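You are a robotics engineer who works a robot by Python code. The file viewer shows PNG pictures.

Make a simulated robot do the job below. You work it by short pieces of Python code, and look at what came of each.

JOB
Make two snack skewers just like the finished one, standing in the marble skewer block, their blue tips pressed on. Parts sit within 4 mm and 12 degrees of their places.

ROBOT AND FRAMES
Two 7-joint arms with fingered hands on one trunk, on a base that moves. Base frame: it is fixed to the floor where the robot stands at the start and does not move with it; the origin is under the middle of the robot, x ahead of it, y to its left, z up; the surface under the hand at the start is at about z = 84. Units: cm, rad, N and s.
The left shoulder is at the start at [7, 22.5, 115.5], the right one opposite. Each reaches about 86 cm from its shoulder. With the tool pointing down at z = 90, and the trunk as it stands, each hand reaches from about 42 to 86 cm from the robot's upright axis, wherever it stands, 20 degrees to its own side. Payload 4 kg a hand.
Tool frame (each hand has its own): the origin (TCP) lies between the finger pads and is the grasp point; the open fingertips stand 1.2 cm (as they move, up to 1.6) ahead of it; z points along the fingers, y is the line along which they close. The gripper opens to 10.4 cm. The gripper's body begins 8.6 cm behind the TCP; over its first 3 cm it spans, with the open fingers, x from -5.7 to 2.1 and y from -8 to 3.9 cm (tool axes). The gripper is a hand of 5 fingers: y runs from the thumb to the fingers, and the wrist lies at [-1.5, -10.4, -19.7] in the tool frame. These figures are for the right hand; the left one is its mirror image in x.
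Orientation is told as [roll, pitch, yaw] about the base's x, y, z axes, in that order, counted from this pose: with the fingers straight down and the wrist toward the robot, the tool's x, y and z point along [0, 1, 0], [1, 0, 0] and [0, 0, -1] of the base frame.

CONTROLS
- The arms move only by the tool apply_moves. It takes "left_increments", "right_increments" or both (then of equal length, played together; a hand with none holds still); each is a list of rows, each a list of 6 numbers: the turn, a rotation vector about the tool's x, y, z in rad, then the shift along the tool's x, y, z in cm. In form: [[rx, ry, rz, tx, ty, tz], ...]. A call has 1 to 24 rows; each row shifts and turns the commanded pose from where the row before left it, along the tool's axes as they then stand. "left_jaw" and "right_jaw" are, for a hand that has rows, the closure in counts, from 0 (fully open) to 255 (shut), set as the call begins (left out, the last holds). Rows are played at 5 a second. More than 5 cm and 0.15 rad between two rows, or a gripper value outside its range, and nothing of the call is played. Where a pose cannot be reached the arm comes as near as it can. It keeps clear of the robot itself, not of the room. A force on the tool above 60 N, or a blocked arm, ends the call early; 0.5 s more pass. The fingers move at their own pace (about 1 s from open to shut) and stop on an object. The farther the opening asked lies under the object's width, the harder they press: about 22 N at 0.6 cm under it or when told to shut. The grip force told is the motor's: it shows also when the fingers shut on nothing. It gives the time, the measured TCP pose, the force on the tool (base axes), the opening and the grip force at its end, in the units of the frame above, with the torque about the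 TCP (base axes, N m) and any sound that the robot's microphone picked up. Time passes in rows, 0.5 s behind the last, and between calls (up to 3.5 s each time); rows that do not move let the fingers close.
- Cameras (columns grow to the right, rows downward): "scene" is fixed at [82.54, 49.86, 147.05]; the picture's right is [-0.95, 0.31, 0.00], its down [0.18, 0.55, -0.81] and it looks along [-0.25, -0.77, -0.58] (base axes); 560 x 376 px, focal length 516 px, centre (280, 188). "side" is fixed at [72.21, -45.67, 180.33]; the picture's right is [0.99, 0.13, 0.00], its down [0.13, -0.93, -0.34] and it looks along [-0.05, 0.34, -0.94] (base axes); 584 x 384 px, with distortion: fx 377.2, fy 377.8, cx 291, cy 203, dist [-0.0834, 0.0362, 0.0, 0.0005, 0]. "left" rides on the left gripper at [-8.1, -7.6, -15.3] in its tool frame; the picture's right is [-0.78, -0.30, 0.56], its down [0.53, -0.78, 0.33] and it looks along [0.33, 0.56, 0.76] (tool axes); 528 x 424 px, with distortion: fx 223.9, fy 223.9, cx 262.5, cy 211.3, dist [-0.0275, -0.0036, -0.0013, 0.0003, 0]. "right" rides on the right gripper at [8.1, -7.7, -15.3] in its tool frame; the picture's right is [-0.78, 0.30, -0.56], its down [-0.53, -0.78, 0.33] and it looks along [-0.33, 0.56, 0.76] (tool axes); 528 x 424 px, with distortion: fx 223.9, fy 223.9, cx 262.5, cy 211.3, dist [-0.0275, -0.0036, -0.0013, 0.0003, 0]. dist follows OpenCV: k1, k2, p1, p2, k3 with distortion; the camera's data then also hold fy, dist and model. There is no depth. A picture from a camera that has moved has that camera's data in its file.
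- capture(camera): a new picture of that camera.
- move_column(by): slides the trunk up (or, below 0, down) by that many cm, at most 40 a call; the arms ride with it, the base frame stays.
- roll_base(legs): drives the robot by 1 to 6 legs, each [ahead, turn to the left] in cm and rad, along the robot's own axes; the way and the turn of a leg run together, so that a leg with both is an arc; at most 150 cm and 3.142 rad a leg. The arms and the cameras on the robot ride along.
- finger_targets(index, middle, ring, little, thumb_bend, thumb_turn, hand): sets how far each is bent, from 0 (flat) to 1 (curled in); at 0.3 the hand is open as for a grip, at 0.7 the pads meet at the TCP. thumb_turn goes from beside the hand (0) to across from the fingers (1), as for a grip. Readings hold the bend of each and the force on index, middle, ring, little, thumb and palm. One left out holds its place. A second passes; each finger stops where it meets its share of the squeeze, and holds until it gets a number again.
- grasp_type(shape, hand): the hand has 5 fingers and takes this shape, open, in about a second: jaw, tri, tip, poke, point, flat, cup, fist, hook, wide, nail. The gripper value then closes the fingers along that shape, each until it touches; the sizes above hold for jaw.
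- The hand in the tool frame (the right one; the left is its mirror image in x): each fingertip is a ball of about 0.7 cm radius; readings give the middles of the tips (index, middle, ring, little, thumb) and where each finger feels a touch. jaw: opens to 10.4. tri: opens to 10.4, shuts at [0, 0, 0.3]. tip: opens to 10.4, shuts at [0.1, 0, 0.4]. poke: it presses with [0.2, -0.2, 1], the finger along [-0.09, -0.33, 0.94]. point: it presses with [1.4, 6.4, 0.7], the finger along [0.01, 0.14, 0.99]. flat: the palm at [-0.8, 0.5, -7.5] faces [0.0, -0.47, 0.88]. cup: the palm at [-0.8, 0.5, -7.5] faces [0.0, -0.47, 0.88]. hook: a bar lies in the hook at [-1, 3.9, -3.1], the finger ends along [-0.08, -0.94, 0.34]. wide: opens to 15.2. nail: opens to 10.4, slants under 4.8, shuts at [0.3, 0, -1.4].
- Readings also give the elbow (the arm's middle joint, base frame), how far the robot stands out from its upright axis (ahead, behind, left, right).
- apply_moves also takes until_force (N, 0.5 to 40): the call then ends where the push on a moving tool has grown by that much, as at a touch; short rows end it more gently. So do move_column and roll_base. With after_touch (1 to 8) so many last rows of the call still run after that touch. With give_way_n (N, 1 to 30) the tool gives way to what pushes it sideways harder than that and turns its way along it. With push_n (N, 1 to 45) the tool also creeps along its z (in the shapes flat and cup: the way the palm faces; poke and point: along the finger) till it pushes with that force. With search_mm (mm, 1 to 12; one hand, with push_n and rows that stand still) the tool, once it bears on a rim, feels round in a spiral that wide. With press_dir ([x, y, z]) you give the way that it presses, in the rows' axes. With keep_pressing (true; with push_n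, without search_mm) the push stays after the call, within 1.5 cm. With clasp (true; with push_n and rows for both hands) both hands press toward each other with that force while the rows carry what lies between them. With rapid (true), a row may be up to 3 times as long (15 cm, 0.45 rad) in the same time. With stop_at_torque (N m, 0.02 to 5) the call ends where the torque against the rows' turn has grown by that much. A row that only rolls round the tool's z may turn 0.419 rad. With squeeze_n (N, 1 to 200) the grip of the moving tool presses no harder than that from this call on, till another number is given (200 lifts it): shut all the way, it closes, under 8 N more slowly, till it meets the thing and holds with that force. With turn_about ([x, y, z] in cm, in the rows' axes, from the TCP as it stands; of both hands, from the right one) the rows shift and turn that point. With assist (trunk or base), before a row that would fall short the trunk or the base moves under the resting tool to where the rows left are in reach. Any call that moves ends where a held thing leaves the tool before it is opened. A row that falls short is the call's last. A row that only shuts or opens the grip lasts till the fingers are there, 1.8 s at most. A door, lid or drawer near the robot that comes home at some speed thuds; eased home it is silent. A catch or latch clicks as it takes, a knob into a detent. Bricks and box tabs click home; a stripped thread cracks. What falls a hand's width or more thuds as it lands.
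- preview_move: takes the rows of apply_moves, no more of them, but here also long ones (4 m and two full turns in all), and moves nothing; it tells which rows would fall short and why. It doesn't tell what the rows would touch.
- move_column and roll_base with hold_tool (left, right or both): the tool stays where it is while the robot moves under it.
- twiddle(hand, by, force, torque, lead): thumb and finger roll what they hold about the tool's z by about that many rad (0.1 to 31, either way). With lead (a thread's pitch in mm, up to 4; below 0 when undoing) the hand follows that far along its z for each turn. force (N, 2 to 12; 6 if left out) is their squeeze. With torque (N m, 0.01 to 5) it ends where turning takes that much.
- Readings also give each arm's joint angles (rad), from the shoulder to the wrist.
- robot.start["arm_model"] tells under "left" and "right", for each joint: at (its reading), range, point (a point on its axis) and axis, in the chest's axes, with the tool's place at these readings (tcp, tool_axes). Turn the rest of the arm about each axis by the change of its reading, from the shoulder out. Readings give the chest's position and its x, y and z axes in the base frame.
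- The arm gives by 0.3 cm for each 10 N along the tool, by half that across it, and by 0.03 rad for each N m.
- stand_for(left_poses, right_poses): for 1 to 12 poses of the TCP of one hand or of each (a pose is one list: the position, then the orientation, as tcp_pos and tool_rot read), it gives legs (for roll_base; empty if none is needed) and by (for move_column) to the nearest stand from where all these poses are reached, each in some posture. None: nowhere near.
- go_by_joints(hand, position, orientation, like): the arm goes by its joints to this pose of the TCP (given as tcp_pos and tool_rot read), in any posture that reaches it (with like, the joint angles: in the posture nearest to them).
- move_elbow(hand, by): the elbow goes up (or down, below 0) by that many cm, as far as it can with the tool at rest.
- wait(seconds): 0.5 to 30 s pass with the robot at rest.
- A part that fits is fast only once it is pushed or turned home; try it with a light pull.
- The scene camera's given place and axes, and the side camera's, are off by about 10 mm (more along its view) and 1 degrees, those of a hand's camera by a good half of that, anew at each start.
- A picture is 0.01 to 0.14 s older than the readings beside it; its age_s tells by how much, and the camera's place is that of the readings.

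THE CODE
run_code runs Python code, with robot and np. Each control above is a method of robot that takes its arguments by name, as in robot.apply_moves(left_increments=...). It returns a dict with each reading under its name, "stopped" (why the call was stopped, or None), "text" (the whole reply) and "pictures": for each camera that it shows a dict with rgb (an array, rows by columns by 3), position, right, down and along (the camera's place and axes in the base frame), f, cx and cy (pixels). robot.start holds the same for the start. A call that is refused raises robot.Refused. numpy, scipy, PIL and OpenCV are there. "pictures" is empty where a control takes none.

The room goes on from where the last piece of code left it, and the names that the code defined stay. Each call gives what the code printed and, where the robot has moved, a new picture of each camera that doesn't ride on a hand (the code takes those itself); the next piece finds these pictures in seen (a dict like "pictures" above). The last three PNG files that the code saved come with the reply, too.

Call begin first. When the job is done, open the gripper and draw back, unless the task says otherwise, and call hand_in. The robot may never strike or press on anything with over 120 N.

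Request:
begin()

```text
The code runs in /workdir/runs/start0.
time_s: 0.0
left_tcp_pos: [47.29, 14.16, 107.46]
left_tool_rot: [-0.001, 0.001, 0.0]
left_force: [0.6, 0.7, -0.7]
left_wrist_torque: [-0.02, 0.03, 0.03]
left_opening: 10.36
left_finger_force: 0.1
left_shape: jaw
left_bend: [0.3, 0.3, 0.3, 0.3, 0.3, 0.97]
left_finger forces: [0.0, 0.0, 0.0, 0.1, 0.0, 0.1]
left_fingertips: [[-0.57, 5.81, 0.3], [1.12, 5.89, 0.38], [2.76, 6.0, 0.02], [4.23, 5.64, -1.82], [-0.03, -5.93, 0.23]]
left_joint angles: [1.299, 0.639, -0.824, 2.196, 1.012, -2.011, 1.15]
left_elbow: [33.84, 41.04, 109.5]
right_tcp_pos: [53.43, -29.57, 111.16]
right_tool_rot: [-0.001, -0.001, 0.0]
right_force: [-1.2, 0.1, -0.5]
right_wrist_torque: [0.01, -0.05, 0.0]
right_opening: 10.36
right_finger_force: 0.2
right_shape: jaw
right_bend: [0.3, 0.3, 0.3, 0.3, 0.3, 0.97]
right_finger forces: [0.1, 0.0, 0.0, 0.0, 0.0, 0.1]
right_fingertips: [[0.65, 5.84, 0.3], [-1.18, 5.89, 0.48], [-2.85, 5.88, 0.08], [-4.25, 5.73, -1.9], [-0.01, -5.87, 0.26]]
right_joint angles: [-0.353, 2.295, 0.469, 1.923, 1.761, -0.855, 0.796]
right_elbow: [16.63, -46.7, 135.85]
trunk travel left (down, up): [-65.0, 29.0]
robot x, y, heading: [-0.17, -0.06, 0.002]
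stands out: [60.9, 27.0, 48.8, 54.7]
chest position: [0.1, -0.05, 115.45]
chest axes: [[1.0, 0.0, -0.0002], [0.0, 1.0, 0.0], [0.0002, 0.0, 1.0]]
at 0 s; pictures: scene, side
```

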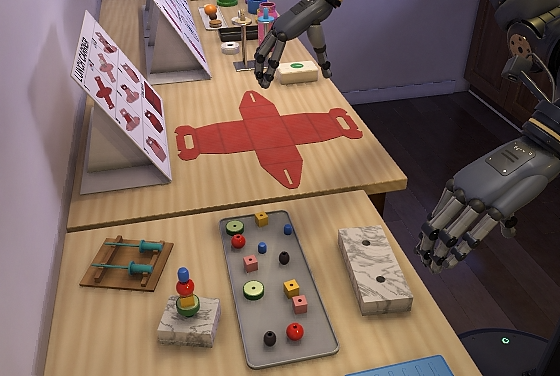

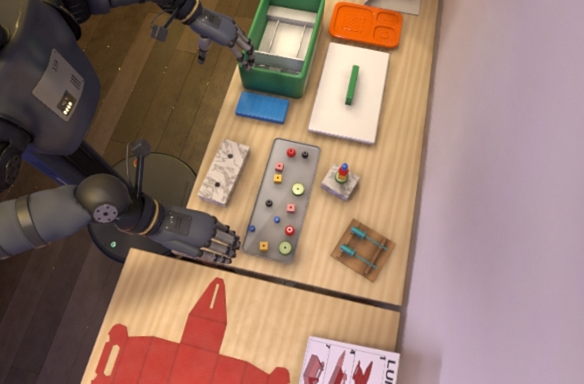

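```python
import numpy as np, cv2
from PIL import Image
print(robot.start.keys())
for k,v in robot.start['pictures'].items():
    print(k,{a:(b if a!='rgb' else b.shape) for a,b in v.items()})
print(robot.start['arm_model'])
def save(name,rgb,box=None,s=1):
    im=rgb
    if box is not None:
        x0,y0,x1,y1=box; im=rgb[y0:y1,x0:x1]
    im=cv2.resize(im,None,fx=s,fy=s,interpolation=cv2.INTER_CUBIC)
    Image.fromarray(im).save(name)
P0=robot.start['pictures']
save('a.png',P0['scene']['rgb'],(60,190,440,376),4)
save('b.png',P0['side']['rgb'],(180,120,420,300),5)
l=robot.capture(camera='left'); r=robot.capture(camera='right')
print(l.keys())
print(l['text'])
print({a:(b if a!='rgb' else b.shape) for a,b in l['pictures']['left'].items()})
save('c.png',np.hstack([l['pictures']['left']['rgb'],r['pictures']['right']['rgb']]),None,1.5)
```

```text
dict_keys(['stopped', 'text', 'time_s', 'left_tcp_pos', 'left_tool_rot', 'left_force', 'left_wrist_torque', 'left_opening', 'left_finger_force', 'left_shape', 'left_bend', 'left_finger forces', 'left_fingertips', 'left_joint angles', 'left_elbow', 'right_tcp_pos', 'right_tool_rot', 'right_force', 'right_wrist_torque', 'right_opening', 'right_finger_force', 'right_shape', 'right_bend', 'right_finger forces', 'right_fingertips', 'right_joint angles', 'right_elbow', 'trunk travel left (down, up)', 'robot x, y, heading', 'stands out', 'chest position', 'chest axes', 'pictures', 'arm_model'])
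scene {'position': array([ 82.54,  49.86, 147.05]), 'right': array([-0.9505,  0.3108,  0.    ]), 'down': array([ 0.1812,  0.5541, -0.8125]), 'along': array([-0.2525, -0.7723, -0.583 ]), 'f': 516.5, 'cx': 280.0, 'cy': 188.0, 'age_s': 0.022, 'rgb': (376, 560, 3)}
right {'position': array([ 45.73, -21.49, 126.47]), 'right': array([ 0.2968, -0.7765,  0.5558]), 'down': array([-0.7765, -0.535 , -0.3329]), 'along': array([ 0.5559, -0.3328, -0.7618]), 'f': 223.9, 'cx': 262.5, 'cy': 211.3, 'fy': 223.9, 'dist': array([-0.0275, -0.0036, -0.0013,  0.0003,  0.    ]), 'model': 'radial', 'age_s': 0.042, 'rgb': (424, 528, 3)}
left {'position': array([ 39.61,   6.01, 122.59]), 'right': array([-0.2976, -0.7754, -0.5569]), 'down': array([-0.776 ,  0.5363, -0.3321]), 'along': array([ 0.5562,  0.3333, -0.7613]), 'f': 223.9, 'cx': 262.5, 'cy': 211.3, 'fy': 223.9, 'dist': array([-0.0275, -0.0036, -0.0013,  0.0003,  0.    ]), 'model': 'radial', 'age_s': 0.038, 'rgb': (424, 528, 3)}
side {'position': array([ 72.21, -45.67, 180.33]), 'right': array([0.991 , 0.1341, 0.    ]), 'down': array([ 0.1261, -0.9313, -0.3418]), 'along': array([-0.0458,  0.3387, -0.9398]), 'f': 377.2, 'cx': 291.0, 'cy': 203.0, 'fy': 377.8, 'dist': array([-0.0834,  0.0362,  0.    ,  0.0005,  0.    ]), 'model': 'radial', 'age_s': 0.049, 'rgb': (384, 584, 3)}
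{'left': {'at': [1.29783, 0.63966, -0.82362, 2.19562, 1.01229, -2.0101, 1.15104], 'range': [[-1.15192, 2.96706], [-0.40143, 2.56563], [-2.56563, 2.56563], [0.03491, 2.51327], [-2.86234, 2.86234], [-2.00713, 2.00713], [-3.00197, 3.00197]], 'point': [[6.98, 15.51, 0.01], [6.98, 22.51, 0.01], [14.63, 28.41, -2.13], [33.69, 41.02, -6.05], [36.03, 33.11, -0.21], [36.84, 15.68, 11.63], [40.16, 15.68, 7.24]], 'axis': [[0.0, -1.0, 0.0], [0.2694, 0.0, 0.963], [-0.7727, -0.5969, 0.2162], [0.193, -0.5453, -0.8157], [-0.0386, 0.8265, -0.5617], [-0.7292, -0.4076, -0.5497], [-0.602, 0.0, 0.7985]], 'slides': [False, False, False, False, False, False, False], 'tcp': [47.29, 14.18, -8.09], 'tool_axes': [[0.0, 1.0, 0.0], [1.0, 0.0, 0.0002], [0.0002, 0.0, -1.0]]}, 'right': {'at': [-0.35221, 2.29581, 0.46862, 1.92283, 1.76034, -0.85521, 0.79517], 'range': [[-1.15192, 2.96706], [-0.40143, 2.56563], [-2.56563, 2.56563], [0.03491, 2.51327], [-2.86234, 2.86234], [-2.00713, 2.00713], [-3.00197, 3.00197]], 'point': [[6.98, -15.49, 0.01], [6.98, -22.49, 0.01], [9.24, -29.9, 6.17], [16.43, -46.6, 20.57], [25.62, -42.45, 19.71], [42.84, -31.08, 15.37], [46.15, -31.08, 10.98]], 'axis': [[0.0, -1.0, 0.0], [-0.9386, 0.0, 0.3449], [0.2287, -0.7485, 0.6224], [-0.1937, 0.5916, 0.7826], [0.8167, 0.5392, -0.2055], [0.5703, -0.7001, 0.4297], [0.6021, 0.0004, -0.7985]], 'slides': [False, False, False, False, False, False, False], 'tcp': [53.29, -29.57, -4.35], 'tool_axes': [[-0.0003, 1.0, 0.0002], [1.0, 0.0003, 0.0003], [0.0003, 0.0002, -1.0]]}}
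dict_keys(['stopped', 'text', 'taken', 'pictures'])
taken
{'position': array([ 39.61,   6.01, 122.59]), 'right': array([-0.2976, -0.7754, -0.5569]), 'down': array([-0.776 ,  0.5363, -0.3321]), 'along': array([ 0.5562,  0.3333, -0.7613]), 'f': 223.9, 'cx': 262.5, 'cy': 211.3, 'fy': 223.9, 'dist': array([-0.0275, -0.0036, -0.0013,  0.0003,  0.    ]), 'model': 'radial', 'age_s': 0.038, 'rgb': (424, 528, 3)}
at 0 s; pictures: a.png, b.png, c.png
```

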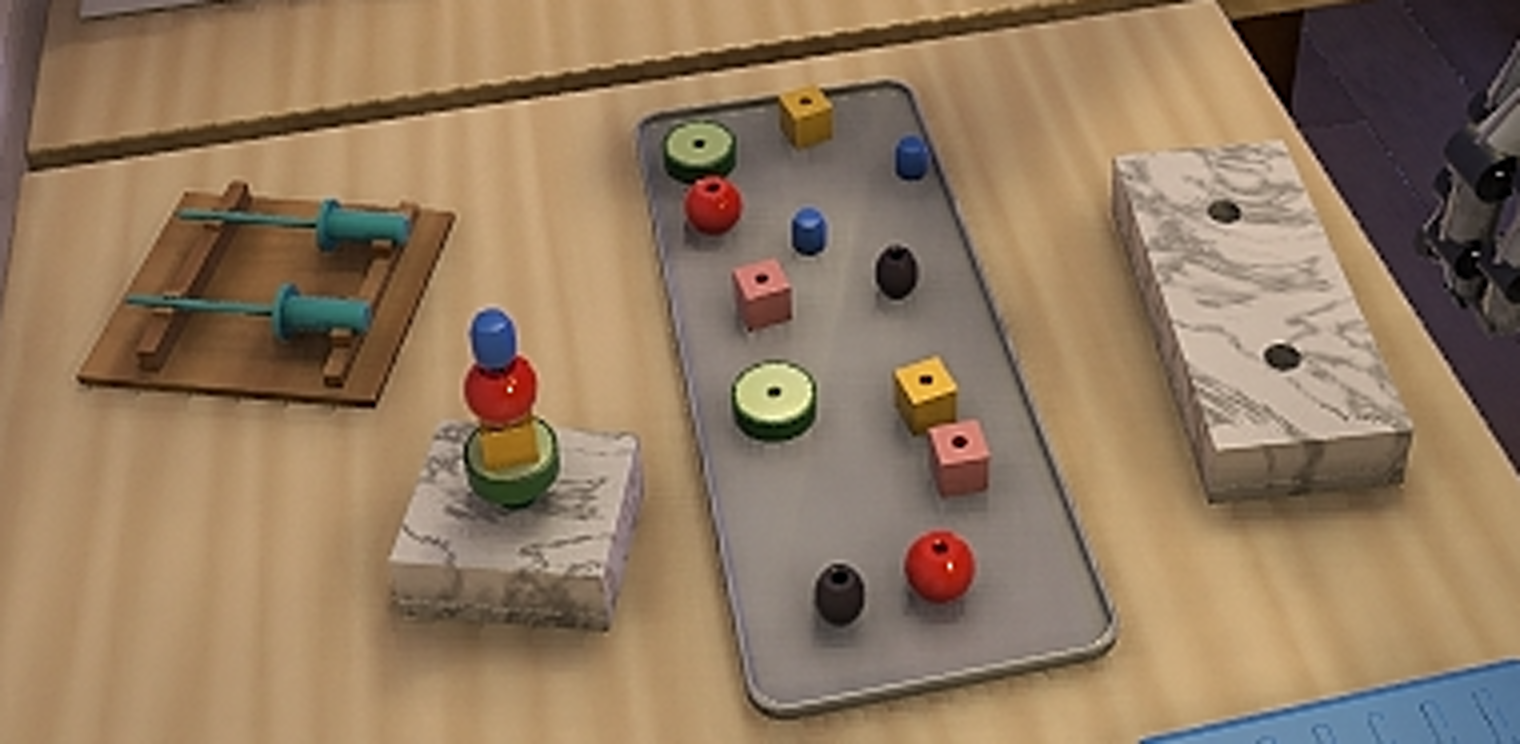

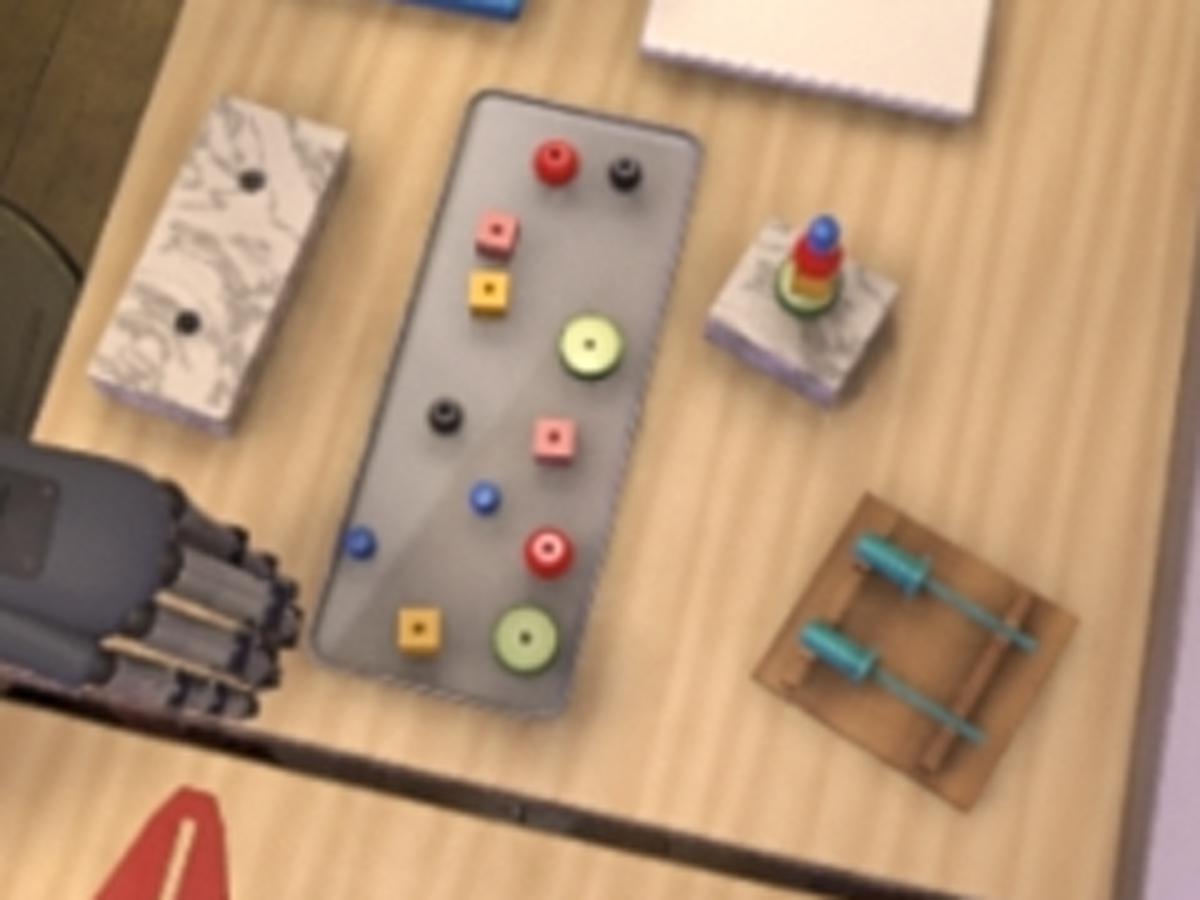

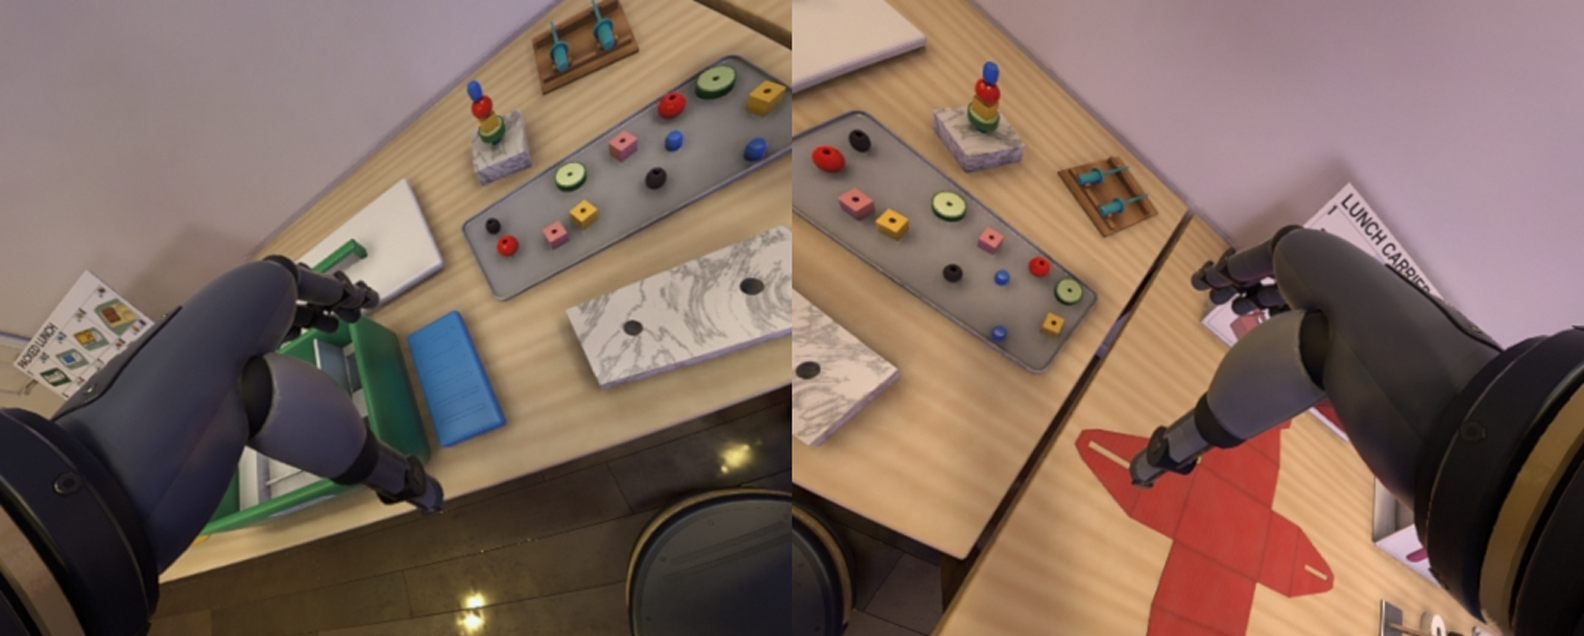

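```python
from scipy.spatial.transform import Rotation as Rot
from scipy.optimize import least_squares
def Kd(c):
    K=np.array([[c['f'],0,c['cx']],[0,c.get('fy',c['f']),c['cy']],[0,0,1.]])
    return K,np.array(c.get('dist',np.zeros(5)),float)
def camR(c):
    M=np.array([c['right'],c['down'],c['along']]).T
    u,s,vt=np.linalg.svd(M); return u@vt
def ray(c,uv):
    K,d=Kd(c)
    p=cv2.undistortPoints(np.array([[uv]],float),K,d)[0,0]
    v=camR(c)@np.array([p[0],p[1],1.]); return np.array(c['position'],float),v/np.linalg.norm(v)
def proj(c,X):
    X=np.atleast_2d(np.array(X,float))
    K,d=Kd(c)
    q=(X-c['position'])@camR(c)
    uv,_=cv2.projectPoints(q.reshape(-1,1,3),np.zeros(3),np.zeros(3),K,d)
    return uv.reshape(-1,2)
def onz(c,uv,z):
    o,v=ray(c,uv); return o+v*(z-o[2])/v[2]
def tri(obs):
    A=np.zeros((3,3));b=np.zeros(3)
    for c,uv in obs:
        o,v=ray(c,uv); M=np.eye(3)-np.outer(v,v); A+=M;b+=M@o
    X=np.linalg.solve(A,b)
    return X,[np.round(proj(c,X)[0]-uv,1).tolist() for c,uv in obs]
np.set_printoptions(precision=3,suppress=True,linewidth=160)
sc=lambda x,y:(60+(x+.5)/4-.5,190+(y+.5)/4-.5)
sd=lambda x,y:(180+(x+.5)/5-.5,120+(y+.5)/5-.5)
lf=lambda x,y:((x+.5)/1.5-.5,(y+.5)/1.5-.5)
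rt=lambda x,y:((x+.5-792)/1.5-.5,(y+.5)/1.5-.5)
S,D,L,Rr=P0['scene'],P0['side'],P0['left'],P0['right']
pts={
'holeL':[(S,sc(1282,356)),(D,sd(251,180)),(L,lf(633,327))],
'holeR':[(S,sc(1224,211)),(D,sd(187,322)),(L,lf(751,286)),(Rr,rt(808,370))],
'cuc1':[(S,sc(774,392)),(D,sd(590,344)),(L,lf(570,174)),(Rr,rt(949,204))],
'cuc2':[(S,sc(699,144)),(D,sd(525,637)),(L,lf(716,78)),(Rr,rt(1069,290))],
'ch1':[(S,sc(926,380)),(D,sd(489,289)),(L,lf(583,210)),(Rr,rt(892,220))],
'ch2':[(S,sc(805,101)),(D,sd(419,628)),(L,lf(766,94)),(Rr,rt(1053,323))],
'tom1':[(S,sc(940,547)),(D,sd(555,155)),(L,lf(507,239)),(Rr,rt(826,152))],
'tom2':[(S,sc(712,187)),(D,sd(548,547)),(L,lf(672,97)),(Rr,rt(1040,263))],
'tip1':[(S,sc(809,230)),(D,sd(485,497)),(L,lf(674,140)),(Rr,rt(1002,277))],
'tip2':[(S,sc(911,157)),(D,sd(360,543)),(L,lf(756,149)),(Rr,rt(999,333))],
'stip':[(S,sc(493,335)),(D,sd(823,232)),(L,lf(475,90)),(Rr,rt(990,72))],
'sk1end':[(S,sc(368,316)),(D,sd(860,546)),(Rr,rt(1080,179))],
'sk1tip':[(S,sc(128,299)),(D,sd(1035,647)),(Rr,rt(1130,167))],
'sk2end':[(S,sc(406,229)),(D,sd(808,631)),(Rr,rt(1101,211))],
'sk2tip':[(S,sc(180,215)),(D,sd(982,738)),(Rr,rt(1150,197))],
}
for k,o in pts.items(): print(k,*tri(o))
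save('a.png',S['rgb'],(145,255,235,355),10)
save('b.png',S['rgb'],(70,225,185,300),10)
```

```text
holeL [49.161 -0.548 87.342] [[0.8, 0.7], [0.4, -0.3], [1.7, -1.0]]
holeR [47.553 -9.006 87.573] [[1.2, 0.0], [1.2, -1.7], [-0.2, -0.9], [4.0, 3.5]]
cuc1 [68.848 -6.434 86.067] [[-1.2, -0.2], [0.5, -3.0], [0.6, -0.1], [2.6, 3.8]]
cuc2 [ 67.879 -22.887  85.831] [[-1.2, -1.0], [1.6, -2.9], [0.7, 1.5], [1.8, 3.2]]
ch1 [63.056 -4.377 86.895] [[-0.6, -0.2], [0.6, -2.8], [0.3, -0.4], [3.2, 4.2]]
ch2 [ 62.5   -23.394  86.43 ] [[-0.7, -0.1], [1.6, -2.5], [1.0, -0.0], [1.6, 3.4]]
tom1 [65.396  3.901 87.403] [[-0.7, -0.6], [0.0, -2.7], [-0.5, -0.1], [4.6, 4.8]]
tom2 [ 68.334 -18.293  87.034] [[-1.1, -0.7], [1.1, -3.0], [0.7, 1.2], [2.5, 3.2]]
tip1 [ 64.631 -15.721  85.637] [[-0.9, -0.6], [1.1, -2.6], [0.4, 0.6], [2.1, 3.4]]
tip2 [ 58.609 -19.144  85.472] [[-0.3, -0.4], [1.5, -2.3], [0.1, 0.5], [2.1, 3.5]]
stip [79.723 -2.982 96.01 ] [[-2.5, -0.7], [-0.1, -3.3], [1.0, -0.1], [1.9, 4.4]]
sk1end [ 84.047 -15.651  86.449] [[-3.2, -0.9], [-0.0, -4.1], [1.9, 4.8]]
sk1tip [ 93.463 -20.014  86.332] [[-3.1, -1.3], [0.0, -3.3], [0.8, 3.7]]
sk2end [ 81.79  -20.591  86.253] [[-2.6, -0.2], [-0.0, -3.7], [2.0, 3.9]]
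sk2tip [ 91.146 -25.198  86.012] [[-2.7, -1.3], [0.2, -2.5], [0.1, 2.9]]
at 0 s; pictures: a.png, b.png
```

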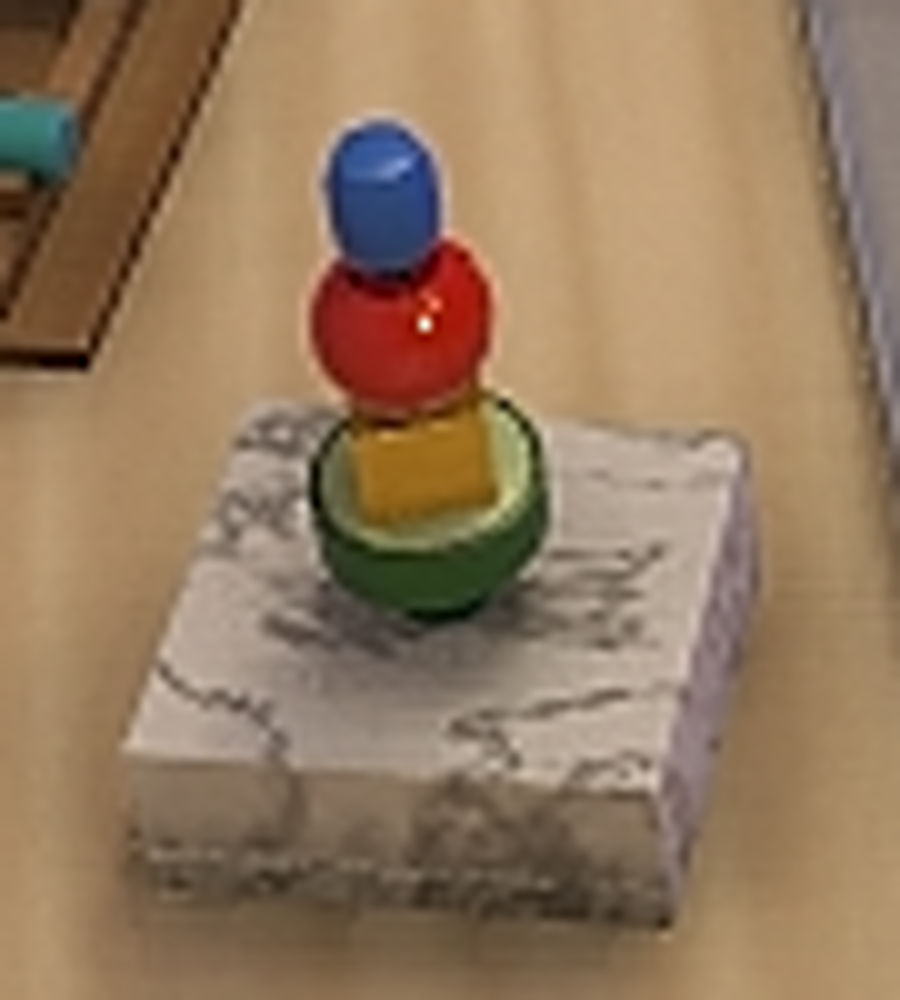

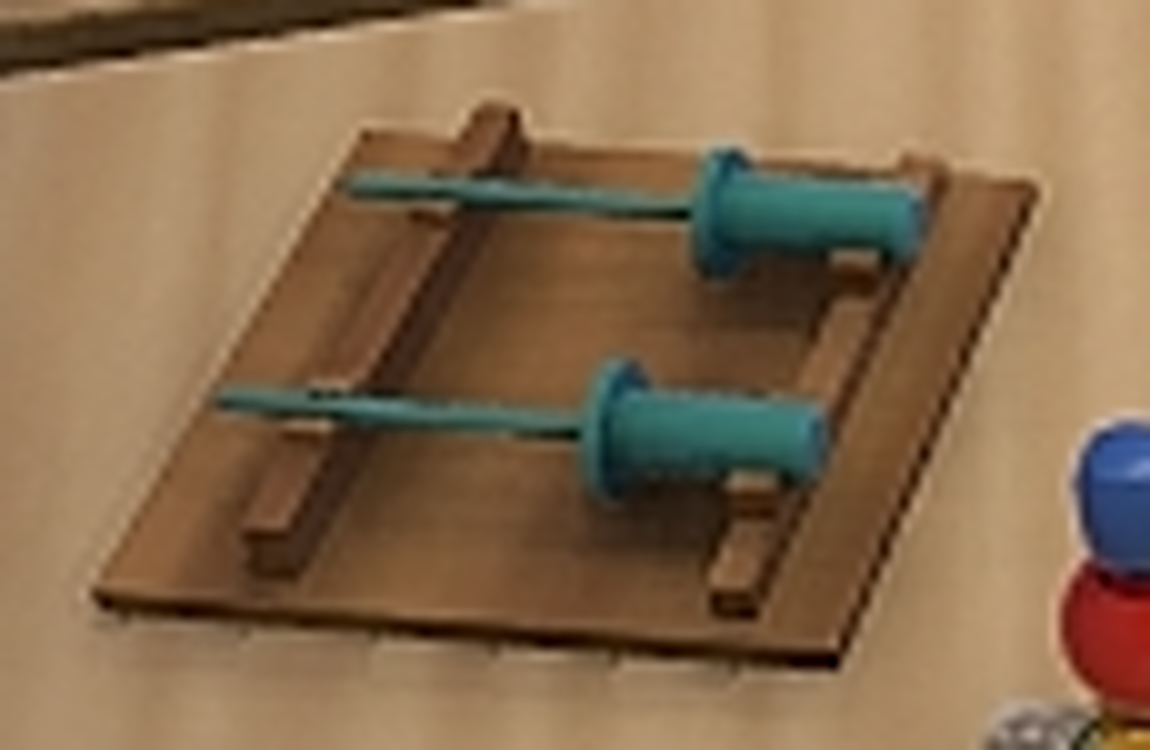

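```python
import time
R0=np.array([[0,1,0],[1,0,0],[0,0,-1.]])
def rpy2R(r): return Rot.from_euler('xyz',r).as_matrix()@R0
def R2rpy(R): return Rot.from_matrix(R@R0.T).as_euler('xyz')
ST=dict(robot.start)
def upd(r):
    for k,v in r.items():
        if k!='pictures': ST[k]=v
    return r
def pose(h): return np.array(ST[h+'_tcp_pos'],float),rpy2R(ST[h+'_tool_rot'])
def brief(h):
    return f"t={ST['time_s']} {h} p={np.array(ST[h+'_tcp_pos'])} rot={np.array(ST[h+'_tool_rot'])} F={ST[h+'_force']} T={ST[h+'_wrist_torque']} open={ST[h+'_opening']} ff={ST[h+'_finger_force']} fs={ST[h+'_finger forces']} stop={ST['stopped']}"
def rows_to(p0,Ra,p1,Rb,step=3.0,astep=0.12,n=None):
    rv=Rot.from_matrix(Ra.T@Rb).as_rotvec()
    if n is None: n=max(1,int(np.ceil(np.linalg.norm(p1-p0)/step)),int(np.ceil(np.linalg.norm(rv)/astep)))
    rows=[]
    for i in range(n):
        Ri=Ra@Rot.from_rotvec(rv*i/n).as_matrix()
        rows.append(list(rv/n)+list(Ri.T@((p1-p0)/n)))
    return [[float(x) for x in r] for r in rows]
r=upd(robot.grasp_type(shape='tip',hand='right')); print(r['text'])
a=robot.capture(camera='right')['pictures']['right']['rgb']; a2=robot.capture(camera='scene')['pictures']['scene']['rgb']
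r=upd(robot.apply_moves(right_increments=[[0]*6]*5,right_jaw=215)); print(r['text']); print(r['pictures'].keys())
b=robot.capture(camera='right')['pictures']['right']['rgb']; b2=robot.capture(camera='scene')['pictures']['scene']['rgb']
save('a.png',np.hstack([a,b]),None,1.5)
save('b.png',np.hstack([a2[0:100,240:350],b2[0:100,240:350]]),None,6)
```

```text
time_s: 0.9
left_tcp_pos: [47.28, 14.16, 107.47]
left_tool_rot: [-0.001, 0.001, 0.0]
left_force: [-0.8, 0.3, -0.1]
left_wrist_torque: [0.01, 0.0, -0.01]
left_opening: 10.36
left_finger_force: 0.1
left_shape: jaw
left_bend: [0.3, 0.3, 0.3, 0.3, 0.3, 0.97]
left_finger forces: [0.0, 0.0, 0.0, 0.1, 0.0, 0.0]
left_fingertips: [[-0.57, 5.81, 0.3], [1.12, 5.89, 0.38], [2.76, 6.0, 0.02], [4.23, 5.64, -1.82], [-0.03, -5.93, 0.23]]
left_joint angles: [1.299, 0.639, -0.824, 2.196, 1.012, -2.011, 1.15]
left_elbow: [33.84, 41.04, 109.5]
right_tcp_pos: [53.42, -29.57, 111.17]
right_tool_rot: [-0.001, -0.001, 0.0]
right_force: [0.5, -0.1, -1.1]
right_wrist_torque: [-0.02, 0.02, -0.03]
right_opening: 10.33
right_finger_force: 0.0
right_shape: tip
right_bend: [0.31, 0.9, 0.92, 0.92, 0.3, 0.97]
right_finger forces: [0.0, 0.1, 0.0, 0.0, 0.0, 0.1]
right_fingertips: [[0.22, 5.82, 0.36], [-0.84, -0.43, -4.27], [-2.55, -0.8, -5.09], [-3.74, -0.95, -5.42], [-0.01, -5.87, 0.26]]
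right_joint angles: [-0.353, 2.295, 0.468, 1.923, 1.759, -0.855, 0.796]
right_elbow: [16.63, -46.7, 135.85]
trunk travel left (down, up): [-65.0, 29.0]
robot x, y, heading: [-0.17, -0.06, 0.002]
stands out: [60.0, 27.0, 48.8, 54.7]
chest position: [0.09, -0.05, 115.45]
chest axes: [[1.0, 0.0, -0.0001], [0.0, 1.0, 0.0001], [0.0001, -0.0001, 1.0]]
time_s: 3.5
left_tcp_pos: [47.29, 14.16, 107.47]
left_tool_rot: [-0.001, 0.001, 0.0]
left_force: [-0.7, 0.3, -0.2]
left_mean force: [0.15, 0.11, 0.05]
left_wrist_torque: [0.02, 0.01, 0.01]
left_opening: 10.36
left_finger_force: 0.1
left_shape: jaw
left_bend: [0.3, 0.3, 0.3, 0.3, 0.3, 0.97]
left_finger forces: [0.1, 0.0, 0.1, 0.0, 0.0, 0.0]
left_fingertips: [[-0.57, 5.81, 0.3], [1.12, 5.89, 0.38], [2.76, 6.0, 0.02], [4.23, 5.64, -1.82], [-0.03, -5.93, 0.23]]
left_joint angles: [1.299, 0.639, -0.824, 2.196, 1.012, -2.011, 1.15]
left_elbow: [33.84, 41.04, 109.5]
right_tcp_pos: [53.43, -29.57, 111.16]
right_tool_rot: [-0.001, -0.001, 0.0]
right_force: [0.4, 0.5, 0.8]
right_mean force: [-0.05, -0.07, -0.04]
right_wrist_torque: [0.01, -0.07, 0.0]
right_opening: 1.79
right_finger_force: 0.2
right_shape: tip
right_bend: [0.64, 0.93, 0.95, 0.96, 0.63, 1.0]
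right_finger forces: [0.1, 0.1, 0.1, 0.1, 0.0, 0.0]
right_fingertips: [[0.01, 1.45, 0.45], [-0.93, -0.3, -4.7], [-2.4, -0.63, -5.62], [-3.66, -0.81, -6.22], [-0.02, -1.55, 0.31]]
right_joint angles: [-0.353, 2.295, 0.469, 1.923, 1.761, -0.855, 0.796]
right_elbow: [16.63, -46.7, 135.85]
right joints allow a turn about the tool's z of: [1.745, -2.443]
trunk travel left (down, up): [-65.0, 29.0]
robot x, y, heading: [-0.17, -0.06, 0.002]
stands out: [57.5, 27.0, 48.8, 54.7]
chest position: [0.1, -0.05, 115.45]
chest axes: [[1.0, 0.0, -0.0001], [0.0, 1.0, 0.0001], [0.0001, -0.0001, 1.0]]
dict_keys([])
at 3 s; pictures: scene, side, a.png, b.png
```

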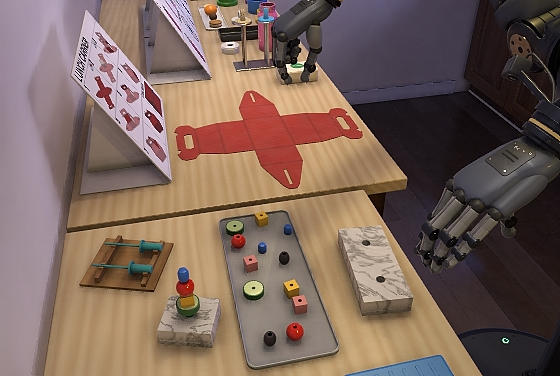

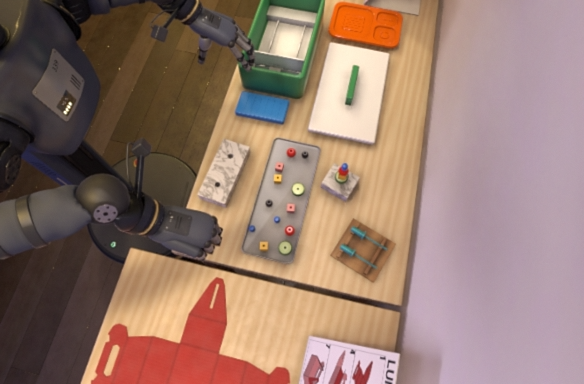

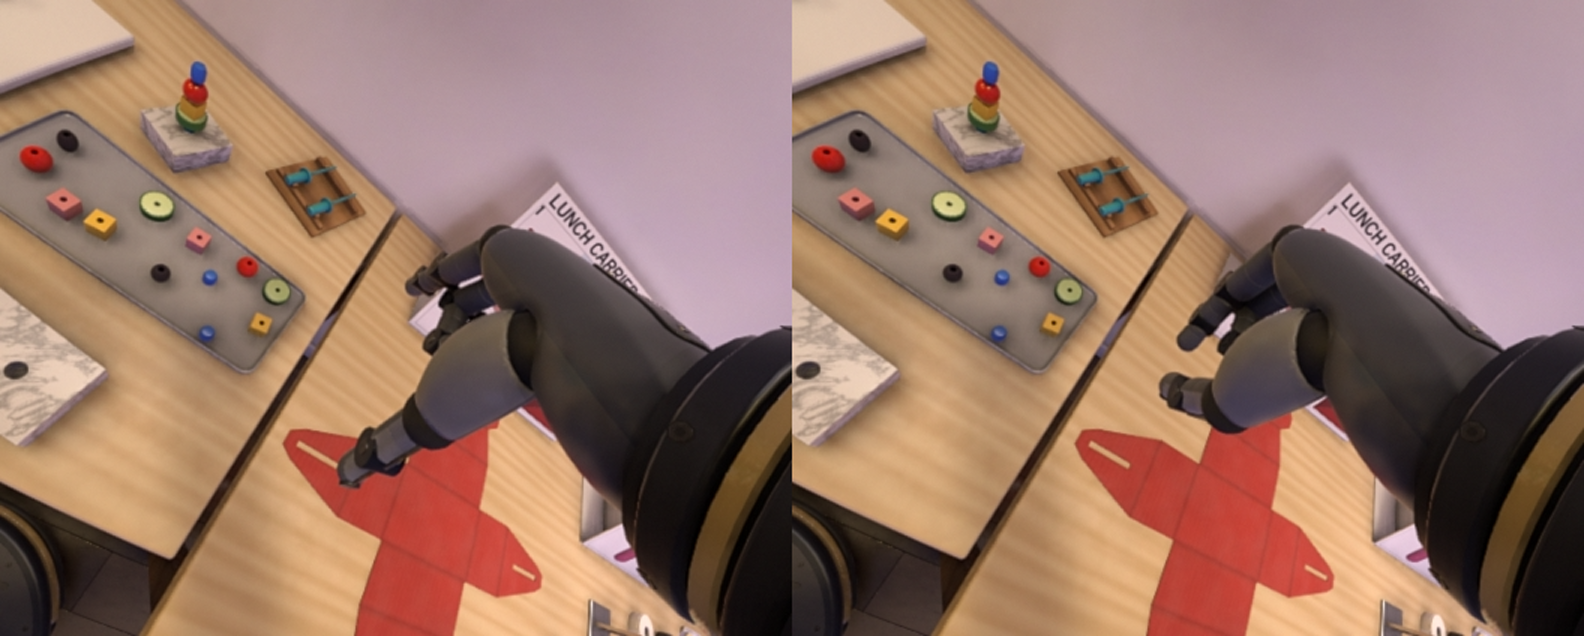

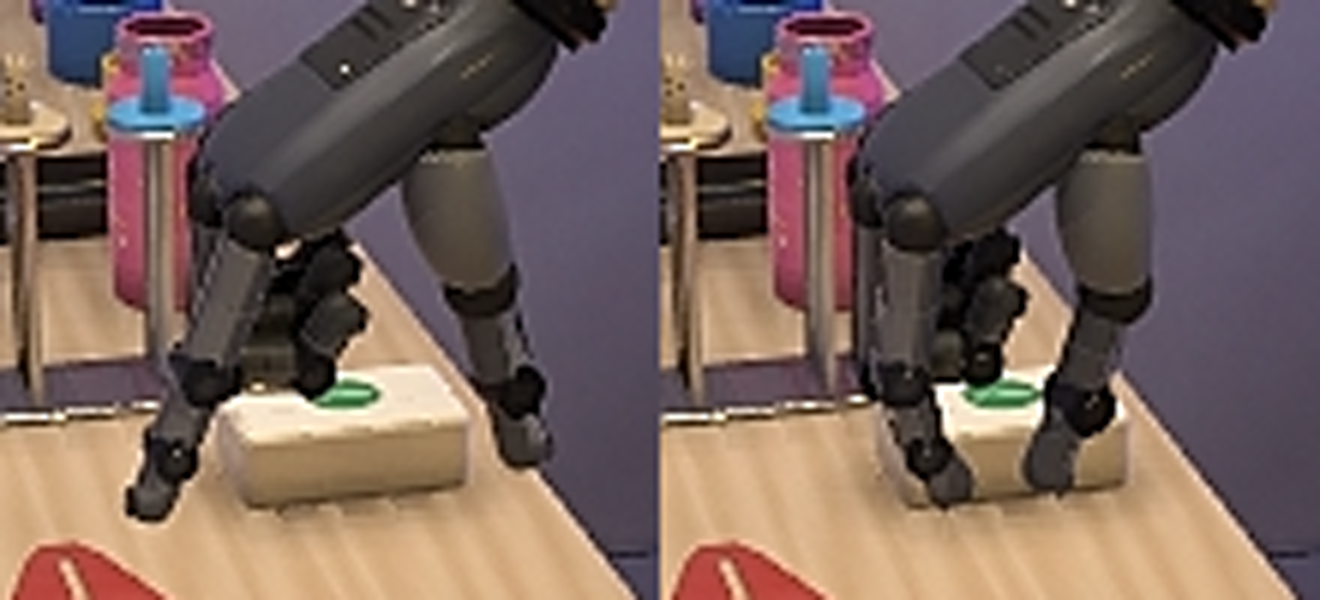

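```python
AM=robot.start['arm_model']
def fk(h,q,full=False):
    m=AM[h]; R=np.eye(3); t=np.zeros(3); pts=[];axs=[]
    for i in range(7):
        a=np.array(m['axis'][i]);a=a/np.linalg.norm(a); p=np.array(m['point'][i])
        pts.append(R@p+t);axs.append(R@a)
        Ri=Rot.from_rotvec(a*(q[i]-m['at'][i])).as_matrix()
        t=t+R@(p-Ri@p); R=R@Ri
    P=R@np.array(m['tcp'])+t; Rt=R@np.array(m['tool_axes']).T
    return (P,Rt,np.array(pts),np.array(axs)) if full else (P,Rt)
def chest(): return np.array(ST['chest position'],float),np.array(ST['chest axes'],float).T
def ik(h,p,R,q0,ch=None,iters=80,margin=0.05):
    cp,cR=ch if ch is not None else chest()
    p=cR.T@(np.array(p)-cp); R=cR.T@R
    rg=np.array(AM[h]['range']); lo=rg[:,0]+margin; hi=rg[:,1]-margin; q=np.clip(np.array(q0,float),lo,hi)
    for it in range(iters):
        P,Rt,pts,axs=fk(h,q,True)
        e=np.r_[(p-P)/20,Rot.from_matrix(R@Rt.T).as_rotvec()]
        if np.linalg.norm(e)<1e-3: break
        J=np.vstack([np.cross(axs,P-pts).T/20,axs.T])
        for k in range(3):
            dq=J.T@np.linalg.solve(J@J.T+0.003*np.eye(6),e)
            bad=((q<=lo+1e-9)&(dq<0))|((q>=hi-1e-9)&(dq>0))
            if not bad.any(): break
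            J[:,bad]=0
        dq*=min(1,0.4/max(1e-9,np.abs(dq).max()))
        q=np.clip(q+dq,lo,hi)
    return q,np.linalg.norm(e),cR@pts[3]+cp
def jm(h,q):
    rg=np.array(AM[h]['range']); return np.minimum(q-rg[:,0],rg[:,1]-q).min()
def mv(h,rows,**kw):
    r=upd(robot.apply_moves(**{h+'_increments':rows},**kw))
    return r
def go(h,p,R=None,step=3.0,astep=0.12,n=None,check=True,show=False,**kw):
    p0,Ra=pose(h); R=Ra if R is None else R
    rows=rows_to(p0,Ra,np.array(p,float),R,step,astep,n)
    for i in range(0,len(rows),24):
        r=mv(h,rows[i:i+24],**kw)
        if r['stopped']: print('STOPPED',r['stopped']); break
    p1,Rb=pose(h); ea=np.linalg.norm(Rot.from_matrix(Rb.T@R).as_rotvec())
    if check and (np.linalg.norm(p1-p)>0.4 or ea>0.03): print('  off target',p1-p,round(ea,3))
    if show: print(brief(h))
    return r
def prev(h,p,R,start=None):
    p0,Ra=pose(h) if start is None else start
    rows=rows_to(p0,Ra,np.array(p,float),R,4.5,0.14)
    if len(rows)>24: rows=rows_to(p0,Ra,np.array(p,float),R,n=24)
    return robot.preview_move(**{h+'_increments':rows})
VIEWS=[]
def cap(c):
    d=dict(robot.capture(camera=c)['pictures'][c]); d['cam']=c; d['t']=ST['time_s']; d['id']=len(VIEWS)
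    d['tl']=pose('left'); d['tr']=pose('right'); VIEWS.append(d); return d
print(prev('right',[55,-15,100],rpy2R([0,0,0])))
P,Rt=fk('right',ST['right_joint angles']); cp,cR=chest(); print(cR@P+cp,R2rpy(cR@Rt))
for h in ['left','right']:
    c=cap(h); p,R=pose(h); print(h,R.T@(c['position']-p),(R.T@camR(c)).T)
```

```text
{'stopped': None, 'text': 'every row is in reach\nright fingertips at the last pose, as now bent (base frame): [[56.3, -15.0, 99.6], [54.6, -15.9, 104.7], [54.2, -17.5, 105.6], [54.1, -18.6, 106.2], [53.3, -15.0, 99.7]]', 'every row is in reach': '', 'right fingertips at the last pose, as now bent (base frame)': [[56.3, -15.0, 99.6], [54.6, -15.9, 104.7], [54.2, -17.5, 105.6], [54.1, -18.6, 106.2], [53.3, -15.0, 99.7]], 'pictures': {}}
[ 53.379 -29.598 111.058] [ 0.002  0.001 -0.   ]
left [ -8.165  -7.705 -15.104] [[-0.775 -0.297  0.558]
 [ 0.537 -0.776  0.332]
 [ 0.334  0.557  0.76 ]]
right [  8.065  -7.685 -15.326] [[-0.777  0.297 -0.555]
 [-0.535 -0.777  0.333]
 [-0.332  0.555  0.763]]
at 3 s; pictures: scene, side
```

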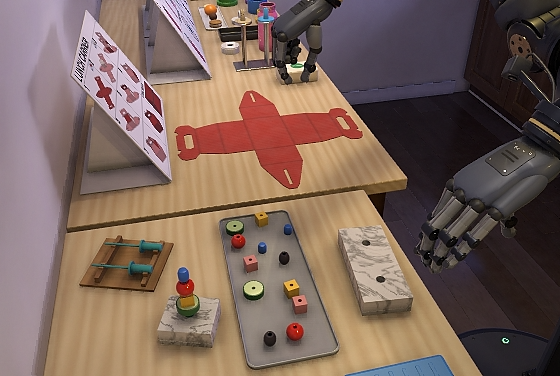

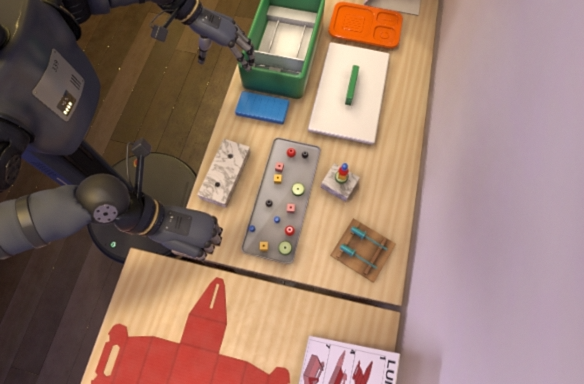

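```python
CAL=[]
def calshot(h):
    c=cap(h); CAL.append(c); p,R=pose(h)
    print(len(CAL)-1,p,ST[h+'_tool_rot'],'cam in tool',R.T@(c['position']-p),Rot.from_matrix(R.T@camR(c)).as_rotvec(),'q',ST[h+'_joint angles'])
    return c
calshot('right')
for p,r in [([58,-20,100],[0,0,0]),([60,-12,96],[0,0,0]),([62,-18,94],[0,0,0.4]),([62,-10,96],[0,0,0.8]),([64,-14,97],[0,0,-0.5])]:
    t=prev('right',p,rpy2R(r))['text']
    if 'every row is in reach' not in t: print('skip',p,r,t); continue
    go('right',p,rpy2R(r)); calshot('right')
def mosaic(ims,nc=3):
    ims=list(ims)
    while len(ims)%nc: ims.append(np.zeros_like(ims[0]))
    return np.vstack([np.hstack(ims[i:i+nc]) for i in range(0,len(ims),nc)])
save('a.png',mosaic([c['rgb'] for c in CAL]))
```

```text
0 [ 53.43 -29.57 111.16] [-0.001, -0.001, 0.0] cam in tool [  8.065  -7.685 -15.326] [-0.67   0.671  2.507] q [-0.353, 2.295, 0.469, 1.923, 1.761, -0.855, 0.796]
1 [ 57.84 -20.03  99.96] [-0.001, -0.001, 0.0] cam in tool [  8.095  -7.635 -15.466] [-0.672  0.67   2.507] q [-0.85, 2.459, 0.745, 1.895, 1.339, -0.819, 1.279]
skip [60, -12, 96] [0, 0, 0] right hand would fall short: row 3 (row 3: joint 1, 2 at its end (1 is at the shoulder); short by 1.0 cm and 0.0 rad; another posture of the arm reaches the last pose; with assist the robot looks for a place from which the rows are in reach)
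right fingertips at the last pose, as now bent (base frame): [[61.4, -11.9, 95.6], [59.7, -12.8, 100.7], [59.3, -14.4, 101.6], [59.2, -15.5, 102.2], [58.4, -11.9, 95.7]]
2 [ 61.98 -17.96  94.16] [0.002, -0.004, 0.4] cam in tool [  7.865  -7.788 -15.216] [-0.672  0.67   2.506] q [-1.07, 2.487, 0.775, 1.672, 1.515, -0.518, 0.686]
skip [62, -10, 96] [0, 0, 0.8] right hand would fall short: row 3 (row 3: joint 1, 2 at its end (1 is at the shoulder); short by 1.6 cm and 0.07 rad; another posture of the arm reaches the last pose; with assist the robot looks for a place from which the rows are in reach)
right fingertips at the last pose, as now bent (base frame): [[63.0, -9.0, 95.4], [62.5, -10.8, 100.5], [63.4, -12.2, 101.4], [64.1, -13.1, 102.0], [60.9, -11.1, 95.6]]
skip [64, -14, 97] [0, 0, -0.5] right hand would fall short: row 4, 5, 6, 7 (row 4: joint 1, 2 at its end (1 is at the shoulder); short by 0.4 cm and 0.052 rad; another posture of the arm reaches the last pose; with assist the robot looks for a place from which the rows are in reach)
right fingertips at the last pose, as now bent (base frame): [[65.3, -14.6, 96.4], [63.4, -14.6, 101.5], [62.2, -15.8, 102.4], [61.6, -16.7, 103.0], [62.6, -13.2, 96.5]]
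at 6 s; pictures: scene, side, a.png
```

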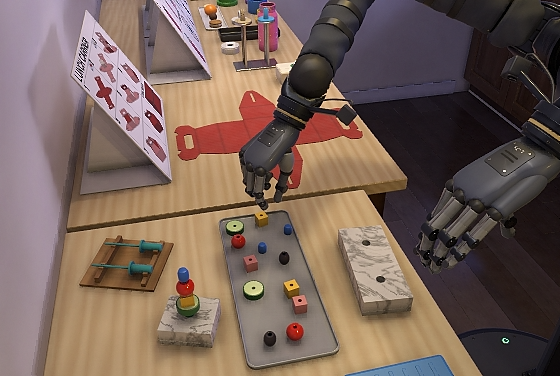

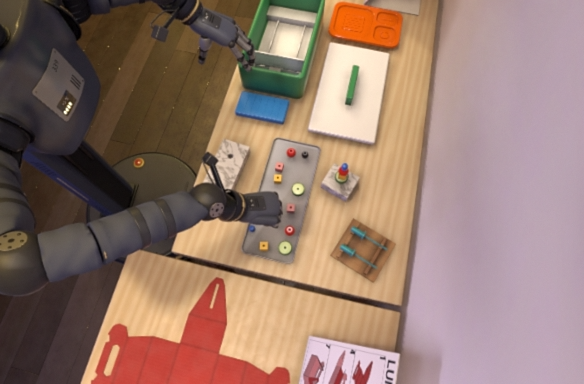

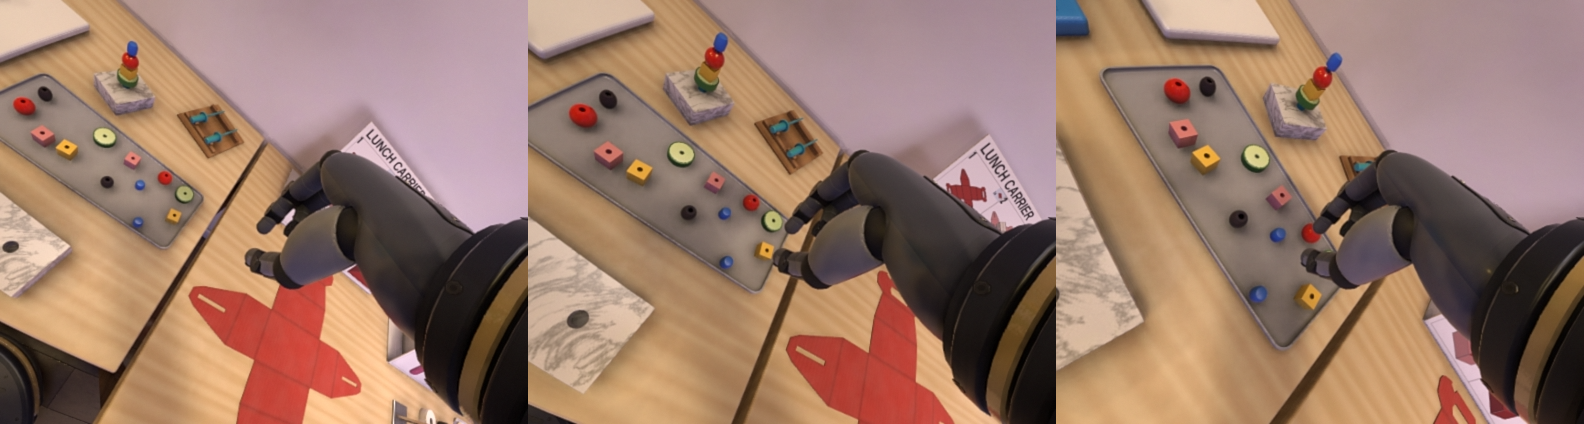

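```python
rng=np.random.default_rng(0)
def sols(h,p,R,ch=None,n=25):
    rg=np.array(AM[h]['range']); out=[]
    for i in range(n):
        q0=rg[:,0]+(rg[:,1]-rg[:,0])*(0.15+0.7*rng.random(7))
        q,e,el=ik(h,p,R,q0,ch,iters=50,margin=0.12)
        if e<2e-3: out.append((jm(h,q),q,el))
    out.sort(key=lambda t:-t[0]); return out
t0=time.time()
for bx,z in [(0,115.5),(0,125),(0,135),(8,125),(8,135)]:
    ch=(np.array([bx,0,z]),np.eye(3))
    print('base',bx,z)
    for p,r in [([48,-5,93],[0,0,0.5]),([48,-5,93],[0,0,1.2]),([66,-5,86],[0,0,0.5]),([66,-20,86],[0,0,0])]:
        s=sols('right',p,rpy2R(r),ch,12)
        print('  ',p,r,len(s),[(round(a,2),np.round(q,1).tolist(),np.round(el).tolist()) for a,q,el in s[:1]])
print(time.time()-t0)
```

```text
base 0 115.5
   [48, -5, 93] [0, 0, 0.5] 4 [(np.float64(0.38), [1.0, 0.6, -1.0, 2.1, -2.4, 1.5, -2.4], [32.0, -39.0, 101.0])]
   [48, -5, 93] [0, 0, 1.2] 5 [(np.float64(0.57), [1.1, 0.7, -1.1, 1.9, 1.3, -1.2, -0.1], [32.0, -42.0, 105.0])]
   [66, -5, 86] [0, 0, 0.5] 5 [(np.float64(0.82), [1.3, 0.4, -1.4, 1.3, 1.0, -1.0, 0.5], [37.0, -34.0, 106.0])]
   [66, -20, 86] [0, 0, 0] 5 [(np.float64(0.9), [1.2, 0.7, -1.4, 1.5, 0.8, -1.1, 0.9], [32.0, -42.0, 107.0])]
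base 0 125
   [48, -5, 93] [0, 0, 0.5] 6 [(np.float64(0.46), [1.5, 0.6, -1.9, 2.1, 0.7, -1.0, 1.2], [34.0, -41.0, 122.0])]
   [48, -5, 93] [0, 0, 1.2] 4 [(np.float64(0.64), [0.7, 0.6, -0.9, 1.9, 1.1, -1.2, -0.2], [27.0, -39.0, 105.0])]
   [66, -5, 86] [0, 0, 0.5] 8 [(np.float64(0.61), [0.8, 0.2, -0.8, 1.2, 0.6, -1.1, 0.1], [31.0, -28.0, 103.0])]
   [66, -20, 86] [0, 0, 0] 8 [(np.float64(0.97), [0.9, 0.6, -1.1, 1.4, 0.6, -1.0, 0.8], [30.0, -39.0, 108.0])]
base 0 135
   [48, -5, 93] [0, 0, 0.5] 8 [(np.float64(0.63), [0.5, 0.5, -0.9, 1.9, 0.4, -1.2, 0.5], [22.0, -36.0, 109.0])]
   [48, -5, 93] [0, 0, 1.2] 5 [(np.float64(0.81), [0.6, 0.5, -1.0, 1.7, 1.0, -1.0, -0.4], [25.0, -38.0, 112.0])]
   [66, -5, 86] [0, 0, 0.5] 5 [(np.float64(0.5), [1.3, 0.2, -2.1, 0.9, 1.2, -0.3, 0.6], [38.0, -27.0, 124.0])]
   [66, -20, 86] [0, 0, 0] 6 [(np.float64(0.79), [0.7, 0.4, -0.8, 1.1, 0.4, -0.9, 0.6], [28.0, -34.0, 112.0])]
base 8 125
   [48, -5, 93] [0, 0, 0.5] 5 [(np.float64(0.21), [1.0, 0.7, -1.5, 2.3, -2.6, 1.3, -2.0], [37.0, -42.0, 111.0])]
   [48, -5, 93] [0, 0, 1.2] 6 [(np.float64(0.35), [1.7, 0.7, -2.2, 2.2, 1.0, -0.5, 0.6], [41.0, -42.0, 128.0])]
   [66, -5, 86] [0, 0, 0.5] 6 [(np.float64(0.87), [0.9, 0.5, -1.2, 1.6, 0.6, -1.0, 0.5], [38.0, -36.0, 106.0])]
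   [66, -20, 86] [0, 0, 0] 8 [(np.float64(0.8), [0.9, 0.8, -1.2, 1.7, 0.5, -1.1, 1.0], [34.0, -44.0, 109.0])]
base 8 135
   [48, -5, 93] [0, 0, 0.5] 4 [(np.float64(0.4), [0.4, 0.6, -1.1, 2.1, 0.2, -1.2, 0.8], [28.0, -40.0, 110.0])]
   [48, -5, 93] [0, 0, 1.2] 9 [(np.float64(0.54), [0.6, 0.7, -1.1, 2.0, 0.9, -1.0, -0.1], [30.0, -42.0, 113.0])]
   [66, -5, 86] [0, 0, 0.5] 7 [(np.float64(0.83), [1.0, 0.4, -1.6, 1.3, 0.6, -0.7, 0.8], [40.0, -34.0, 117.0])]
   [66, -20, 86] [0, 0, 0] 5 [(np.float64(0.84), [0.4, 0.4, -0.6, 1.5, 0.2, -1.0, 0.6], [28.0, -36.0, 108.0])]
7.99630880355835
at 6 s; pictures: none, as the robot has not moved
```

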